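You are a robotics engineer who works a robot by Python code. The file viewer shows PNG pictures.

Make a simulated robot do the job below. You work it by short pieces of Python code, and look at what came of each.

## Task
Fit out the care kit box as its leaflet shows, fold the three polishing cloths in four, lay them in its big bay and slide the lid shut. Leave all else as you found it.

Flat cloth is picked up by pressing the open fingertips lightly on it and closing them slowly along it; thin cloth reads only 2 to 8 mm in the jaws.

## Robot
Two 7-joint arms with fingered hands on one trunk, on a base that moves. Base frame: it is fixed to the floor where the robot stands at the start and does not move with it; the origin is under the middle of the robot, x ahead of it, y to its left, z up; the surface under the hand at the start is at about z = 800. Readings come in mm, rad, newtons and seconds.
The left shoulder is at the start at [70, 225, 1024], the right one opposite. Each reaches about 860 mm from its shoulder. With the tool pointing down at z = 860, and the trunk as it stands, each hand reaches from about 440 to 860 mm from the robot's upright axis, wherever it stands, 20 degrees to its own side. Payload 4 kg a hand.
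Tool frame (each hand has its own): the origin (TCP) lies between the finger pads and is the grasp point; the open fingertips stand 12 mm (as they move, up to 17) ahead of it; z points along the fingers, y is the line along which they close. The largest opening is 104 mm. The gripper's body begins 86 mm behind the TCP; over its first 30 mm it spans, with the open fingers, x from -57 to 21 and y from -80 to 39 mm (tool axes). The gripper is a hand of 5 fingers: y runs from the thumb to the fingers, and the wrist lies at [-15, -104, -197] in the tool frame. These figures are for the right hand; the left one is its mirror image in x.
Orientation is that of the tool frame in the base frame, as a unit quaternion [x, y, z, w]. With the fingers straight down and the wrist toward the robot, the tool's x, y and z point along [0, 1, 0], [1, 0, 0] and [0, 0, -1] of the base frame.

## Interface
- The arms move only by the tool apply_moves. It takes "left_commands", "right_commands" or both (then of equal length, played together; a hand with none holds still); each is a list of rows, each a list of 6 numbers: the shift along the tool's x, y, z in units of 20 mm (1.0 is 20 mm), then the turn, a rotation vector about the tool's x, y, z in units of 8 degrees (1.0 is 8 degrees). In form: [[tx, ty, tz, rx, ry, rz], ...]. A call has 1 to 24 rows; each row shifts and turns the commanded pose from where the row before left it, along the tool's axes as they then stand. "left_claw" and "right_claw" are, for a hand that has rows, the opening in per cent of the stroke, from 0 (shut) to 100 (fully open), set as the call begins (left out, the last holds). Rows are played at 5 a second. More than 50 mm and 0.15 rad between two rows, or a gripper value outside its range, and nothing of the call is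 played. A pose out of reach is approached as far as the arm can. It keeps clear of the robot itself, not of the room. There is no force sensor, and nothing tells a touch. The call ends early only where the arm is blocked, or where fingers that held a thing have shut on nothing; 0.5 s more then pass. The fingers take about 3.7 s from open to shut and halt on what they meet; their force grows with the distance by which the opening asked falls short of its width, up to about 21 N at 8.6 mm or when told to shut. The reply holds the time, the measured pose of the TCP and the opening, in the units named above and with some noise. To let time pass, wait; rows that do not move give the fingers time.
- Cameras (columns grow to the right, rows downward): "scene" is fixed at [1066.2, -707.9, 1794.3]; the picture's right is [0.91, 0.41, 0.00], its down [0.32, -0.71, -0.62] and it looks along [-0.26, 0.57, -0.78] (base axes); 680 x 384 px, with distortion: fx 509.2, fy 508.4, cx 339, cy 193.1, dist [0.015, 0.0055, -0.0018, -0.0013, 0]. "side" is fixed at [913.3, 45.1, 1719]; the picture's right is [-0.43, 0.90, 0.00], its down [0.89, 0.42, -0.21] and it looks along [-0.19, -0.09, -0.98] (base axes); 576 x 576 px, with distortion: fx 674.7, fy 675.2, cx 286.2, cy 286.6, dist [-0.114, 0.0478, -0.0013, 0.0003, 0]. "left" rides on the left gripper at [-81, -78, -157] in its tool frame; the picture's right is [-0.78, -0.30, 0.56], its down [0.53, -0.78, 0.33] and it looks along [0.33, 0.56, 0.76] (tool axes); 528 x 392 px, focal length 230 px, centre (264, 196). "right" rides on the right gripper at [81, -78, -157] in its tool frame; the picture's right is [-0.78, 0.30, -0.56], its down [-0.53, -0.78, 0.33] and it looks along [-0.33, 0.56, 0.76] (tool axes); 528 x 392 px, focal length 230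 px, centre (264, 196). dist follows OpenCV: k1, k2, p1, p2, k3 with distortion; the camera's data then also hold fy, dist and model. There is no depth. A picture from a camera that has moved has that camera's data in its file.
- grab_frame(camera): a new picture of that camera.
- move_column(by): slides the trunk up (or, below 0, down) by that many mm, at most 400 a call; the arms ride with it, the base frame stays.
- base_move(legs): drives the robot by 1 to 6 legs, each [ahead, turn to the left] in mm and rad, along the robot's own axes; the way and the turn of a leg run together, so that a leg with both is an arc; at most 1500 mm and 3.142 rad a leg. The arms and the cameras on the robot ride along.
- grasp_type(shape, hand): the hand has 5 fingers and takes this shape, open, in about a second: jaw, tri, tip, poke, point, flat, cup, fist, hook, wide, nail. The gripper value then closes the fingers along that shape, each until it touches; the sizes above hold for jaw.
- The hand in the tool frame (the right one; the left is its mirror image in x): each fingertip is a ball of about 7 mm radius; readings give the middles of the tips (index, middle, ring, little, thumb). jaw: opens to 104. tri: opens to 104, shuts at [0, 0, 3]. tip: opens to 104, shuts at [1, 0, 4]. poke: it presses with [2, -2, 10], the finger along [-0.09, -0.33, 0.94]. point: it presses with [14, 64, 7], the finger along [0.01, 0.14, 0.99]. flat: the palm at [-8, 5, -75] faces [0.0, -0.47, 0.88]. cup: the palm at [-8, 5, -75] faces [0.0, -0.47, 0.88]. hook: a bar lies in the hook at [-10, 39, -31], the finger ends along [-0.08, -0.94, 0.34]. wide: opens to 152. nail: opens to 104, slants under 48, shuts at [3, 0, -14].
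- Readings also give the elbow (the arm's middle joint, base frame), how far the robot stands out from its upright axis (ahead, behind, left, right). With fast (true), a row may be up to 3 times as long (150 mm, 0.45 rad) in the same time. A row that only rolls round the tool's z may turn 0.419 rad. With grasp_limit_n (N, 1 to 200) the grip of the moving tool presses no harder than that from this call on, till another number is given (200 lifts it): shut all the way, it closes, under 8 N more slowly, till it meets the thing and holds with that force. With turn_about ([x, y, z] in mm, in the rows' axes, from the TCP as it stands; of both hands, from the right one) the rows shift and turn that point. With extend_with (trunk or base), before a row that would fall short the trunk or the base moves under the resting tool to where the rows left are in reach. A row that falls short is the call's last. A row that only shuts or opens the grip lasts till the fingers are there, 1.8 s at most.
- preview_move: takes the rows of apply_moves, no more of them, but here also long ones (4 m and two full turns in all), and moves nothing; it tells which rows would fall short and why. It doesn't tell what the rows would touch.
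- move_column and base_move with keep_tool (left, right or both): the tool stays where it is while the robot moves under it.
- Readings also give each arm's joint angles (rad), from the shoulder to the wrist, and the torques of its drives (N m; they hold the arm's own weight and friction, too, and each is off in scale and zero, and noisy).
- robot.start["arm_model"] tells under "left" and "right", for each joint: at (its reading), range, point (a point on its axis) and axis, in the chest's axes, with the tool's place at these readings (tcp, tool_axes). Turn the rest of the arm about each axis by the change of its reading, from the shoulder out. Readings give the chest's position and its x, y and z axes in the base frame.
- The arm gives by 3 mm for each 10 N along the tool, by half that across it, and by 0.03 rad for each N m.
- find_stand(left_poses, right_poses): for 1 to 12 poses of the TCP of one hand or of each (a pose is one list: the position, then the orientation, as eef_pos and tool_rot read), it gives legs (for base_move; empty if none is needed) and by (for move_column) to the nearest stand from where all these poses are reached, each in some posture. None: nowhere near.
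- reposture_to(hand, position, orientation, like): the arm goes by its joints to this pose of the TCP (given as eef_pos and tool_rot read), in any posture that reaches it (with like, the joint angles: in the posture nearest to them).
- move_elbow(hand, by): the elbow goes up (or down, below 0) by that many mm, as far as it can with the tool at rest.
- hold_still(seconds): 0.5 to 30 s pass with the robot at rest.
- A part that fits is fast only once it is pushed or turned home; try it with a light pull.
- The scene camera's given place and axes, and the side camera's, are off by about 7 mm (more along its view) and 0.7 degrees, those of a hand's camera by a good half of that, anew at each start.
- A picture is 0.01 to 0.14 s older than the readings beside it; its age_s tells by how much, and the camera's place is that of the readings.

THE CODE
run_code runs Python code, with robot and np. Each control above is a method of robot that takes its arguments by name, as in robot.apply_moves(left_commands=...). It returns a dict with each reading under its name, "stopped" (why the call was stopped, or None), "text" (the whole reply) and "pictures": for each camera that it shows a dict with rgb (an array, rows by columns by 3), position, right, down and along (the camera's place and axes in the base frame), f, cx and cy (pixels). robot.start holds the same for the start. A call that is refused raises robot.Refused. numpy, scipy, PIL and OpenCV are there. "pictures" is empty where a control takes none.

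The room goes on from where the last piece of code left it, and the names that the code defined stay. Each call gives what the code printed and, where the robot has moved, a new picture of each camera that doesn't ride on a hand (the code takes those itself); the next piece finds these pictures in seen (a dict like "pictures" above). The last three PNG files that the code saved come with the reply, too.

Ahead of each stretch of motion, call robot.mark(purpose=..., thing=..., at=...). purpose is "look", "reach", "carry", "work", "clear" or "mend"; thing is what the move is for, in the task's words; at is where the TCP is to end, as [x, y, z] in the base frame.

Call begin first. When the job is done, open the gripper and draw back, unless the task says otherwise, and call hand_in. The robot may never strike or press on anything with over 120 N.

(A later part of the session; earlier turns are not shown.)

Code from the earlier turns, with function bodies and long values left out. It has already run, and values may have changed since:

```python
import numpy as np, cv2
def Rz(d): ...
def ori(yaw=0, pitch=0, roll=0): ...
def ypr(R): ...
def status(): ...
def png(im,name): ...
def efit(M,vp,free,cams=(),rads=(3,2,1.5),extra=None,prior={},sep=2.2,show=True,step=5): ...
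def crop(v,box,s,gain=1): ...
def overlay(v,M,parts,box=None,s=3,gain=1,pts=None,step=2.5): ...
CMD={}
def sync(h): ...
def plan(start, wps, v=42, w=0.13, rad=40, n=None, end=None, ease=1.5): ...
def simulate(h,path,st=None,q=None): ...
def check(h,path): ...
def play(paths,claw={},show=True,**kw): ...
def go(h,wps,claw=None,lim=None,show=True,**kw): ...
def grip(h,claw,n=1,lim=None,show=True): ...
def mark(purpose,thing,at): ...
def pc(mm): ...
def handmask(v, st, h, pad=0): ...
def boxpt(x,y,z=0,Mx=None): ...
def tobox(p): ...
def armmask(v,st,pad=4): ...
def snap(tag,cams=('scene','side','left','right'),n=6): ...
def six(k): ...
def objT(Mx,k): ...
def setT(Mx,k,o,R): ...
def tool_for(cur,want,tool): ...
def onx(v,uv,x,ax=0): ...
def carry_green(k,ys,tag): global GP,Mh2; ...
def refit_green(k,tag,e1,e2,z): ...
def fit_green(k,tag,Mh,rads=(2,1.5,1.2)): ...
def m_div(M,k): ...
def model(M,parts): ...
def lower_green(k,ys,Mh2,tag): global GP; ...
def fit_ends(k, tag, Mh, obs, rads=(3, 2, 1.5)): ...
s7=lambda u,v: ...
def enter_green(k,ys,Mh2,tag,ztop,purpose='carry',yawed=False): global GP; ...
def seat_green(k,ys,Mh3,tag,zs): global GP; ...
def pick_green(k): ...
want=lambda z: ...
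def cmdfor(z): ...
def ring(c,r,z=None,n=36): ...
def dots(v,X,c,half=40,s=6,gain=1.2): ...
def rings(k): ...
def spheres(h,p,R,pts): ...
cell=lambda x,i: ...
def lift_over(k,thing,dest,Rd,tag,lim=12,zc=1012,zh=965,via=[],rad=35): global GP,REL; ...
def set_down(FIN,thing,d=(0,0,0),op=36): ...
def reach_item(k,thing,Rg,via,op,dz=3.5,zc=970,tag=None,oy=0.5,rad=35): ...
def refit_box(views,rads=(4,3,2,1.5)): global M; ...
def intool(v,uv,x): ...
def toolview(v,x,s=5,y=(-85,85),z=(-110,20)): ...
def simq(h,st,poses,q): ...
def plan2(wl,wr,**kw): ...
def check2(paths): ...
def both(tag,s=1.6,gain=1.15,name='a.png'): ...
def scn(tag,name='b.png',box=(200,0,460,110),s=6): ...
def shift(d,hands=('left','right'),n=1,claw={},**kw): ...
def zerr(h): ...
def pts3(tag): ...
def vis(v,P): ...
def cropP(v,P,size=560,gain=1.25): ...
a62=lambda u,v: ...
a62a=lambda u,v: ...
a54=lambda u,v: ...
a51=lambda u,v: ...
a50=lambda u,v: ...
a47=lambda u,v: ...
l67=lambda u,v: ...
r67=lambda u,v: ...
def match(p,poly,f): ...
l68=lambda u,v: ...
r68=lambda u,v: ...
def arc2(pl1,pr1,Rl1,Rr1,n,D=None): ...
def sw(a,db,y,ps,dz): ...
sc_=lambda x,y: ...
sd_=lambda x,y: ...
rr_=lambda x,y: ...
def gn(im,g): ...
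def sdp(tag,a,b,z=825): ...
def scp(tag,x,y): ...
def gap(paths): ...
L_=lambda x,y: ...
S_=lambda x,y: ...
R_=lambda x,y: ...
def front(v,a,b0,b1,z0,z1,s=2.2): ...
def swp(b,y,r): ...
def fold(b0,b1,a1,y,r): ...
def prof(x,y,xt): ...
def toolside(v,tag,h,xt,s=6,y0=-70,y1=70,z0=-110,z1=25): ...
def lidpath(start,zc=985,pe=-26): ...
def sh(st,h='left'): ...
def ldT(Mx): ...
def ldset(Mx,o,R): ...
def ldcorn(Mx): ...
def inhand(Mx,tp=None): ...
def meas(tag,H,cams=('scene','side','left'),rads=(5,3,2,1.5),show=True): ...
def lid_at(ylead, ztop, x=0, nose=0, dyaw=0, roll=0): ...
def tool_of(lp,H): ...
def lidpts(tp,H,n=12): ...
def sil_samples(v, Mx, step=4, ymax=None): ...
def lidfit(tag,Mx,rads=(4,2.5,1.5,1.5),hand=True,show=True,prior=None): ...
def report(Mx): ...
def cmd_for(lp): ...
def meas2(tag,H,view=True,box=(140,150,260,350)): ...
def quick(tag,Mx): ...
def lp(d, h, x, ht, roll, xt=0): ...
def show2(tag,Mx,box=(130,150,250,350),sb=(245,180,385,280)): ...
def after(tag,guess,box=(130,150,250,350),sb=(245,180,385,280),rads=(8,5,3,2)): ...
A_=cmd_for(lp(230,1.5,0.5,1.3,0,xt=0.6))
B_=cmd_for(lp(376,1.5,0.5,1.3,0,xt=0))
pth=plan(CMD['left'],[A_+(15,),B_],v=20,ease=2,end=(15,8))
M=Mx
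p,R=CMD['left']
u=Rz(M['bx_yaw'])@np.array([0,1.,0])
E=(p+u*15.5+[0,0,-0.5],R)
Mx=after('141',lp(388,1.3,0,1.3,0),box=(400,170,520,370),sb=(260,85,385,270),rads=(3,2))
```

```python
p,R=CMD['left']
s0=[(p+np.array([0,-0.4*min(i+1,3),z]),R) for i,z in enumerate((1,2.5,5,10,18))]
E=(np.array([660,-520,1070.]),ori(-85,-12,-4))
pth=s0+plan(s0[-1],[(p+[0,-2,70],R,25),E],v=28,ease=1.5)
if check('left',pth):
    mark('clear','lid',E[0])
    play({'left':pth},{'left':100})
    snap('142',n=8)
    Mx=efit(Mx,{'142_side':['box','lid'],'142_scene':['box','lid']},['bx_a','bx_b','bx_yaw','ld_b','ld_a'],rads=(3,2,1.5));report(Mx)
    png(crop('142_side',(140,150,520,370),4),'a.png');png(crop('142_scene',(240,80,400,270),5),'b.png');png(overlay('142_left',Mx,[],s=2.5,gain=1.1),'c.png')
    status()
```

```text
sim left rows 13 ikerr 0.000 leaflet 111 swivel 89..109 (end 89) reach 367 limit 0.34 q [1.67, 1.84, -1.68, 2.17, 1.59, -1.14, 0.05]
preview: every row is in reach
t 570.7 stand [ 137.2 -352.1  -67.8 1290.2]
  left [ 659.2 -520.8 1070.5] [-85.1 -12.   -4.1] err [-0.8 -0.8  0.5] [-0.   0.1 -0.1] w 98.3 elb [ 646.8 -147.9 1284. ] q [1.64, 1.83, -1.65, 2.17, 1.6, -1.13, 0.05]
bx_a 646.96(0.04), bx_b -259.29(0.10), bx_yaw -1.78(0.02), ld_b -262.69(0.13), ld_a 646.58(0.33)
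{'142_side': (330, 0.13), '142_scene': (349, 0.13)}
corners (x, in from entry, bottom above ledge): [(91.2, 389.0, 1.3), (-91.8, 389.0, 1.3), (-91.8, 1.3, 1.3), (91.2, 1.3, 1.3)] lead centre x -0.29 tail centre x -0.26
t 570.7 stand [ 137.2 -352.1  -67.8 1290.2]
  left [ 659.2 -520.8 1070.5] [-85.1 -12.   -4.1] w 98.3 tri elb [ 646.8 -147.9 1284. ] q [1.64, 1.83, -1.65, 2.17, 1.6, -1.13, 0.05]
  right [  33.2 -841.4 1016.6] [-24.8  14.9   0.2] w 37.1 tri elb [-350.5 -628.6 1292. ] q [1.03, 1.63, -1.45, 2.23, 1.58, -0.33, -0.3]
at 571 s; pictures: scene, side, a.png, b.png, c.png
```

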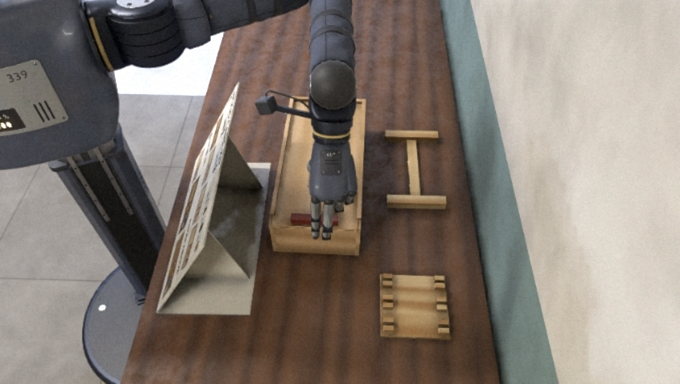

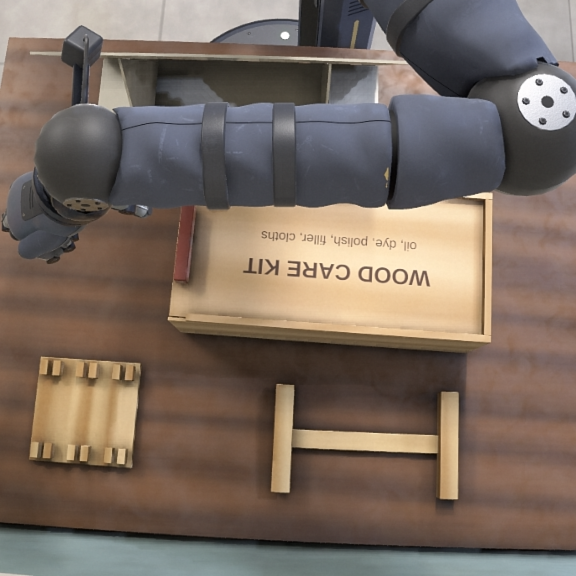

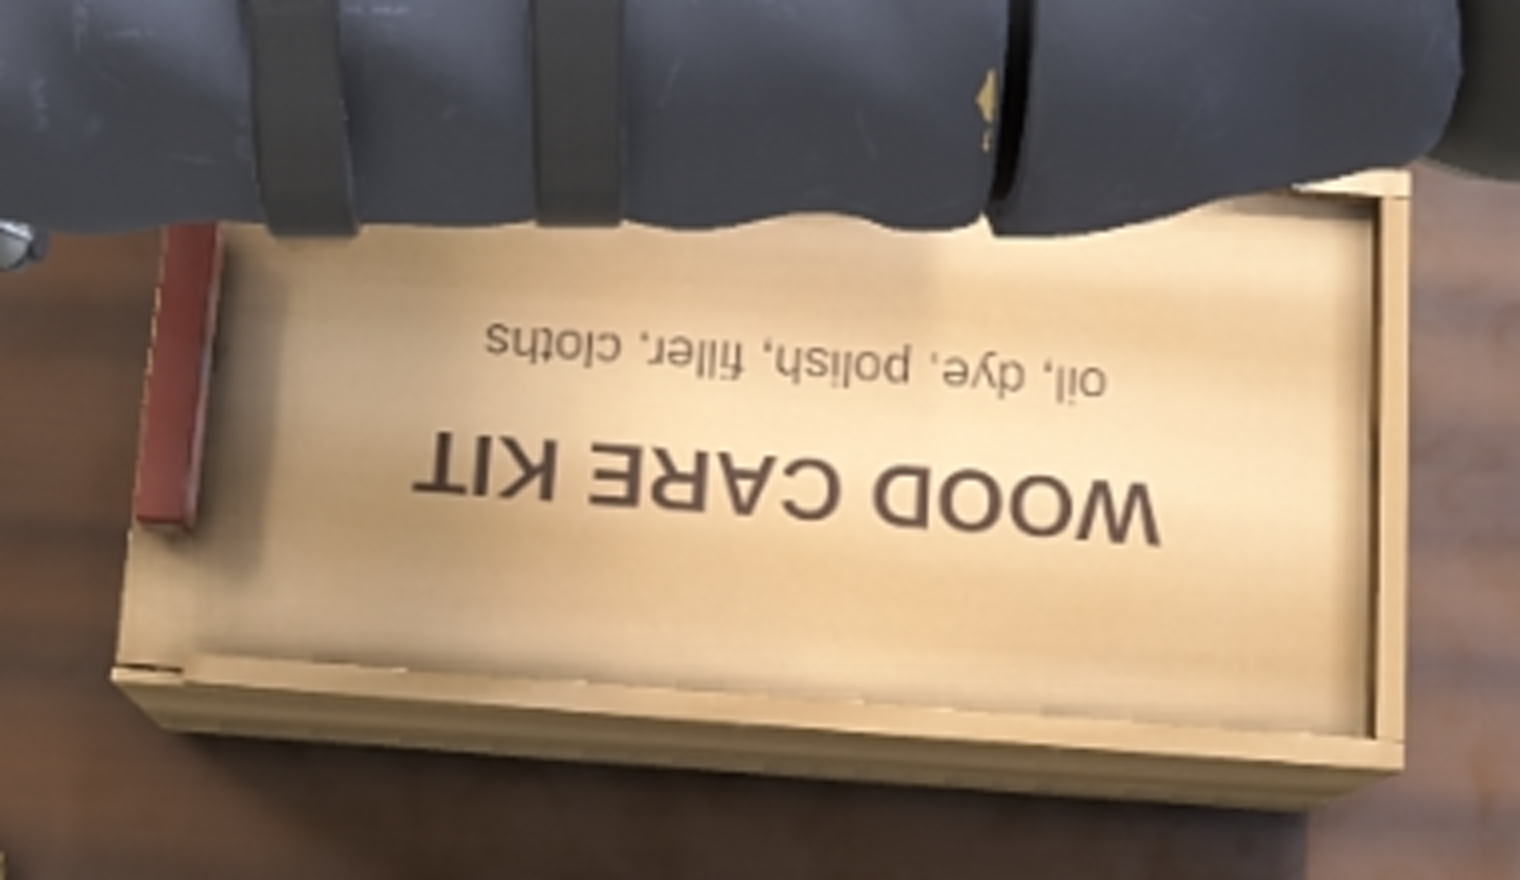

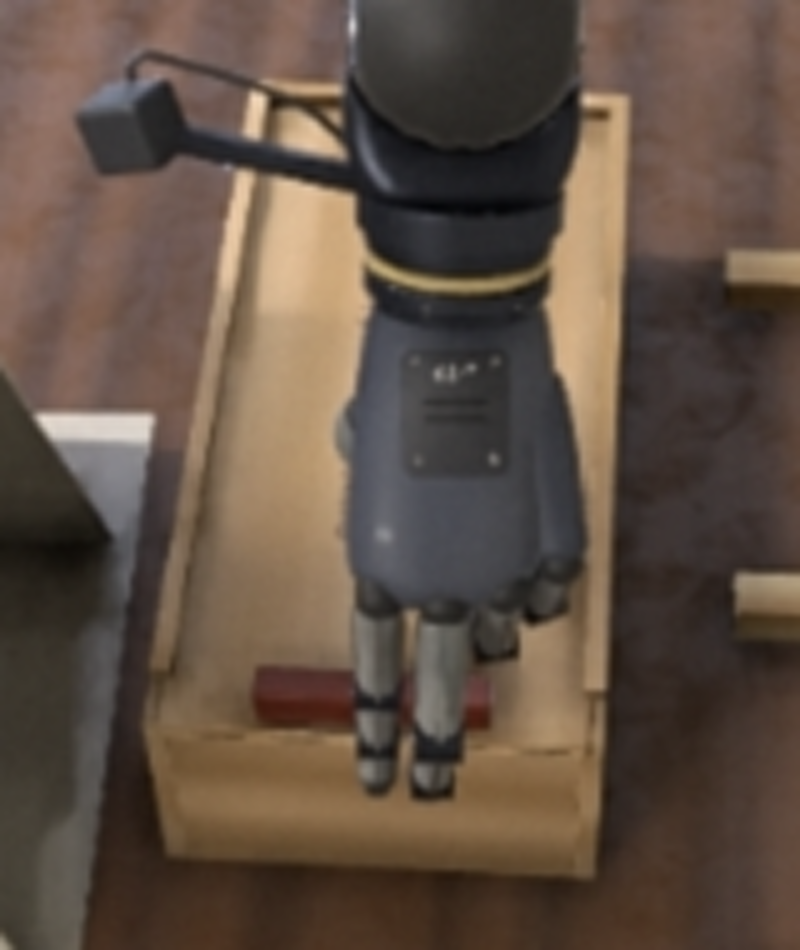

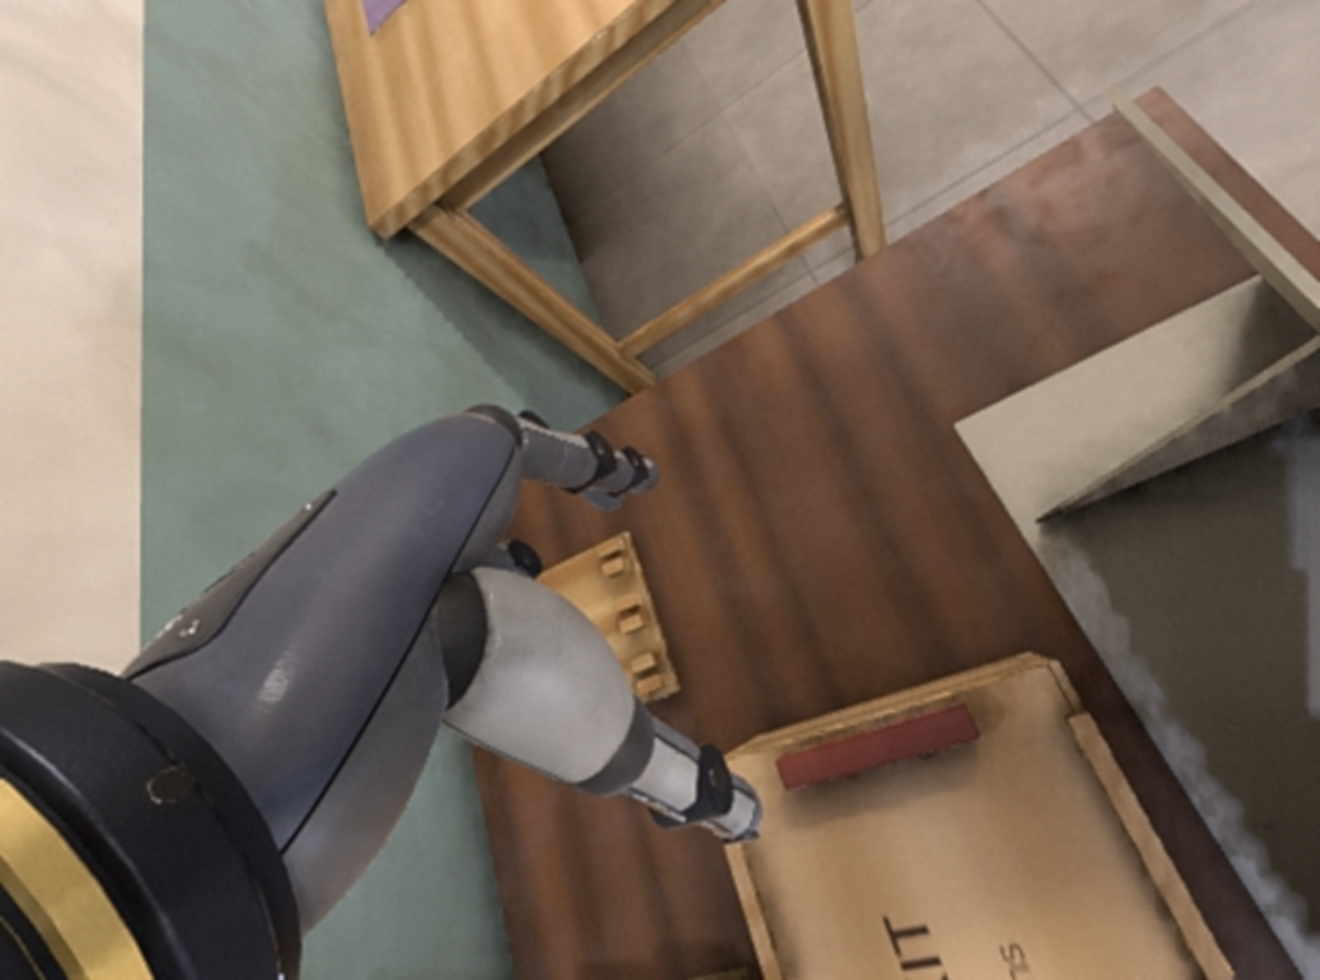

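Request:
hand_in()

```text
Handed in.
```

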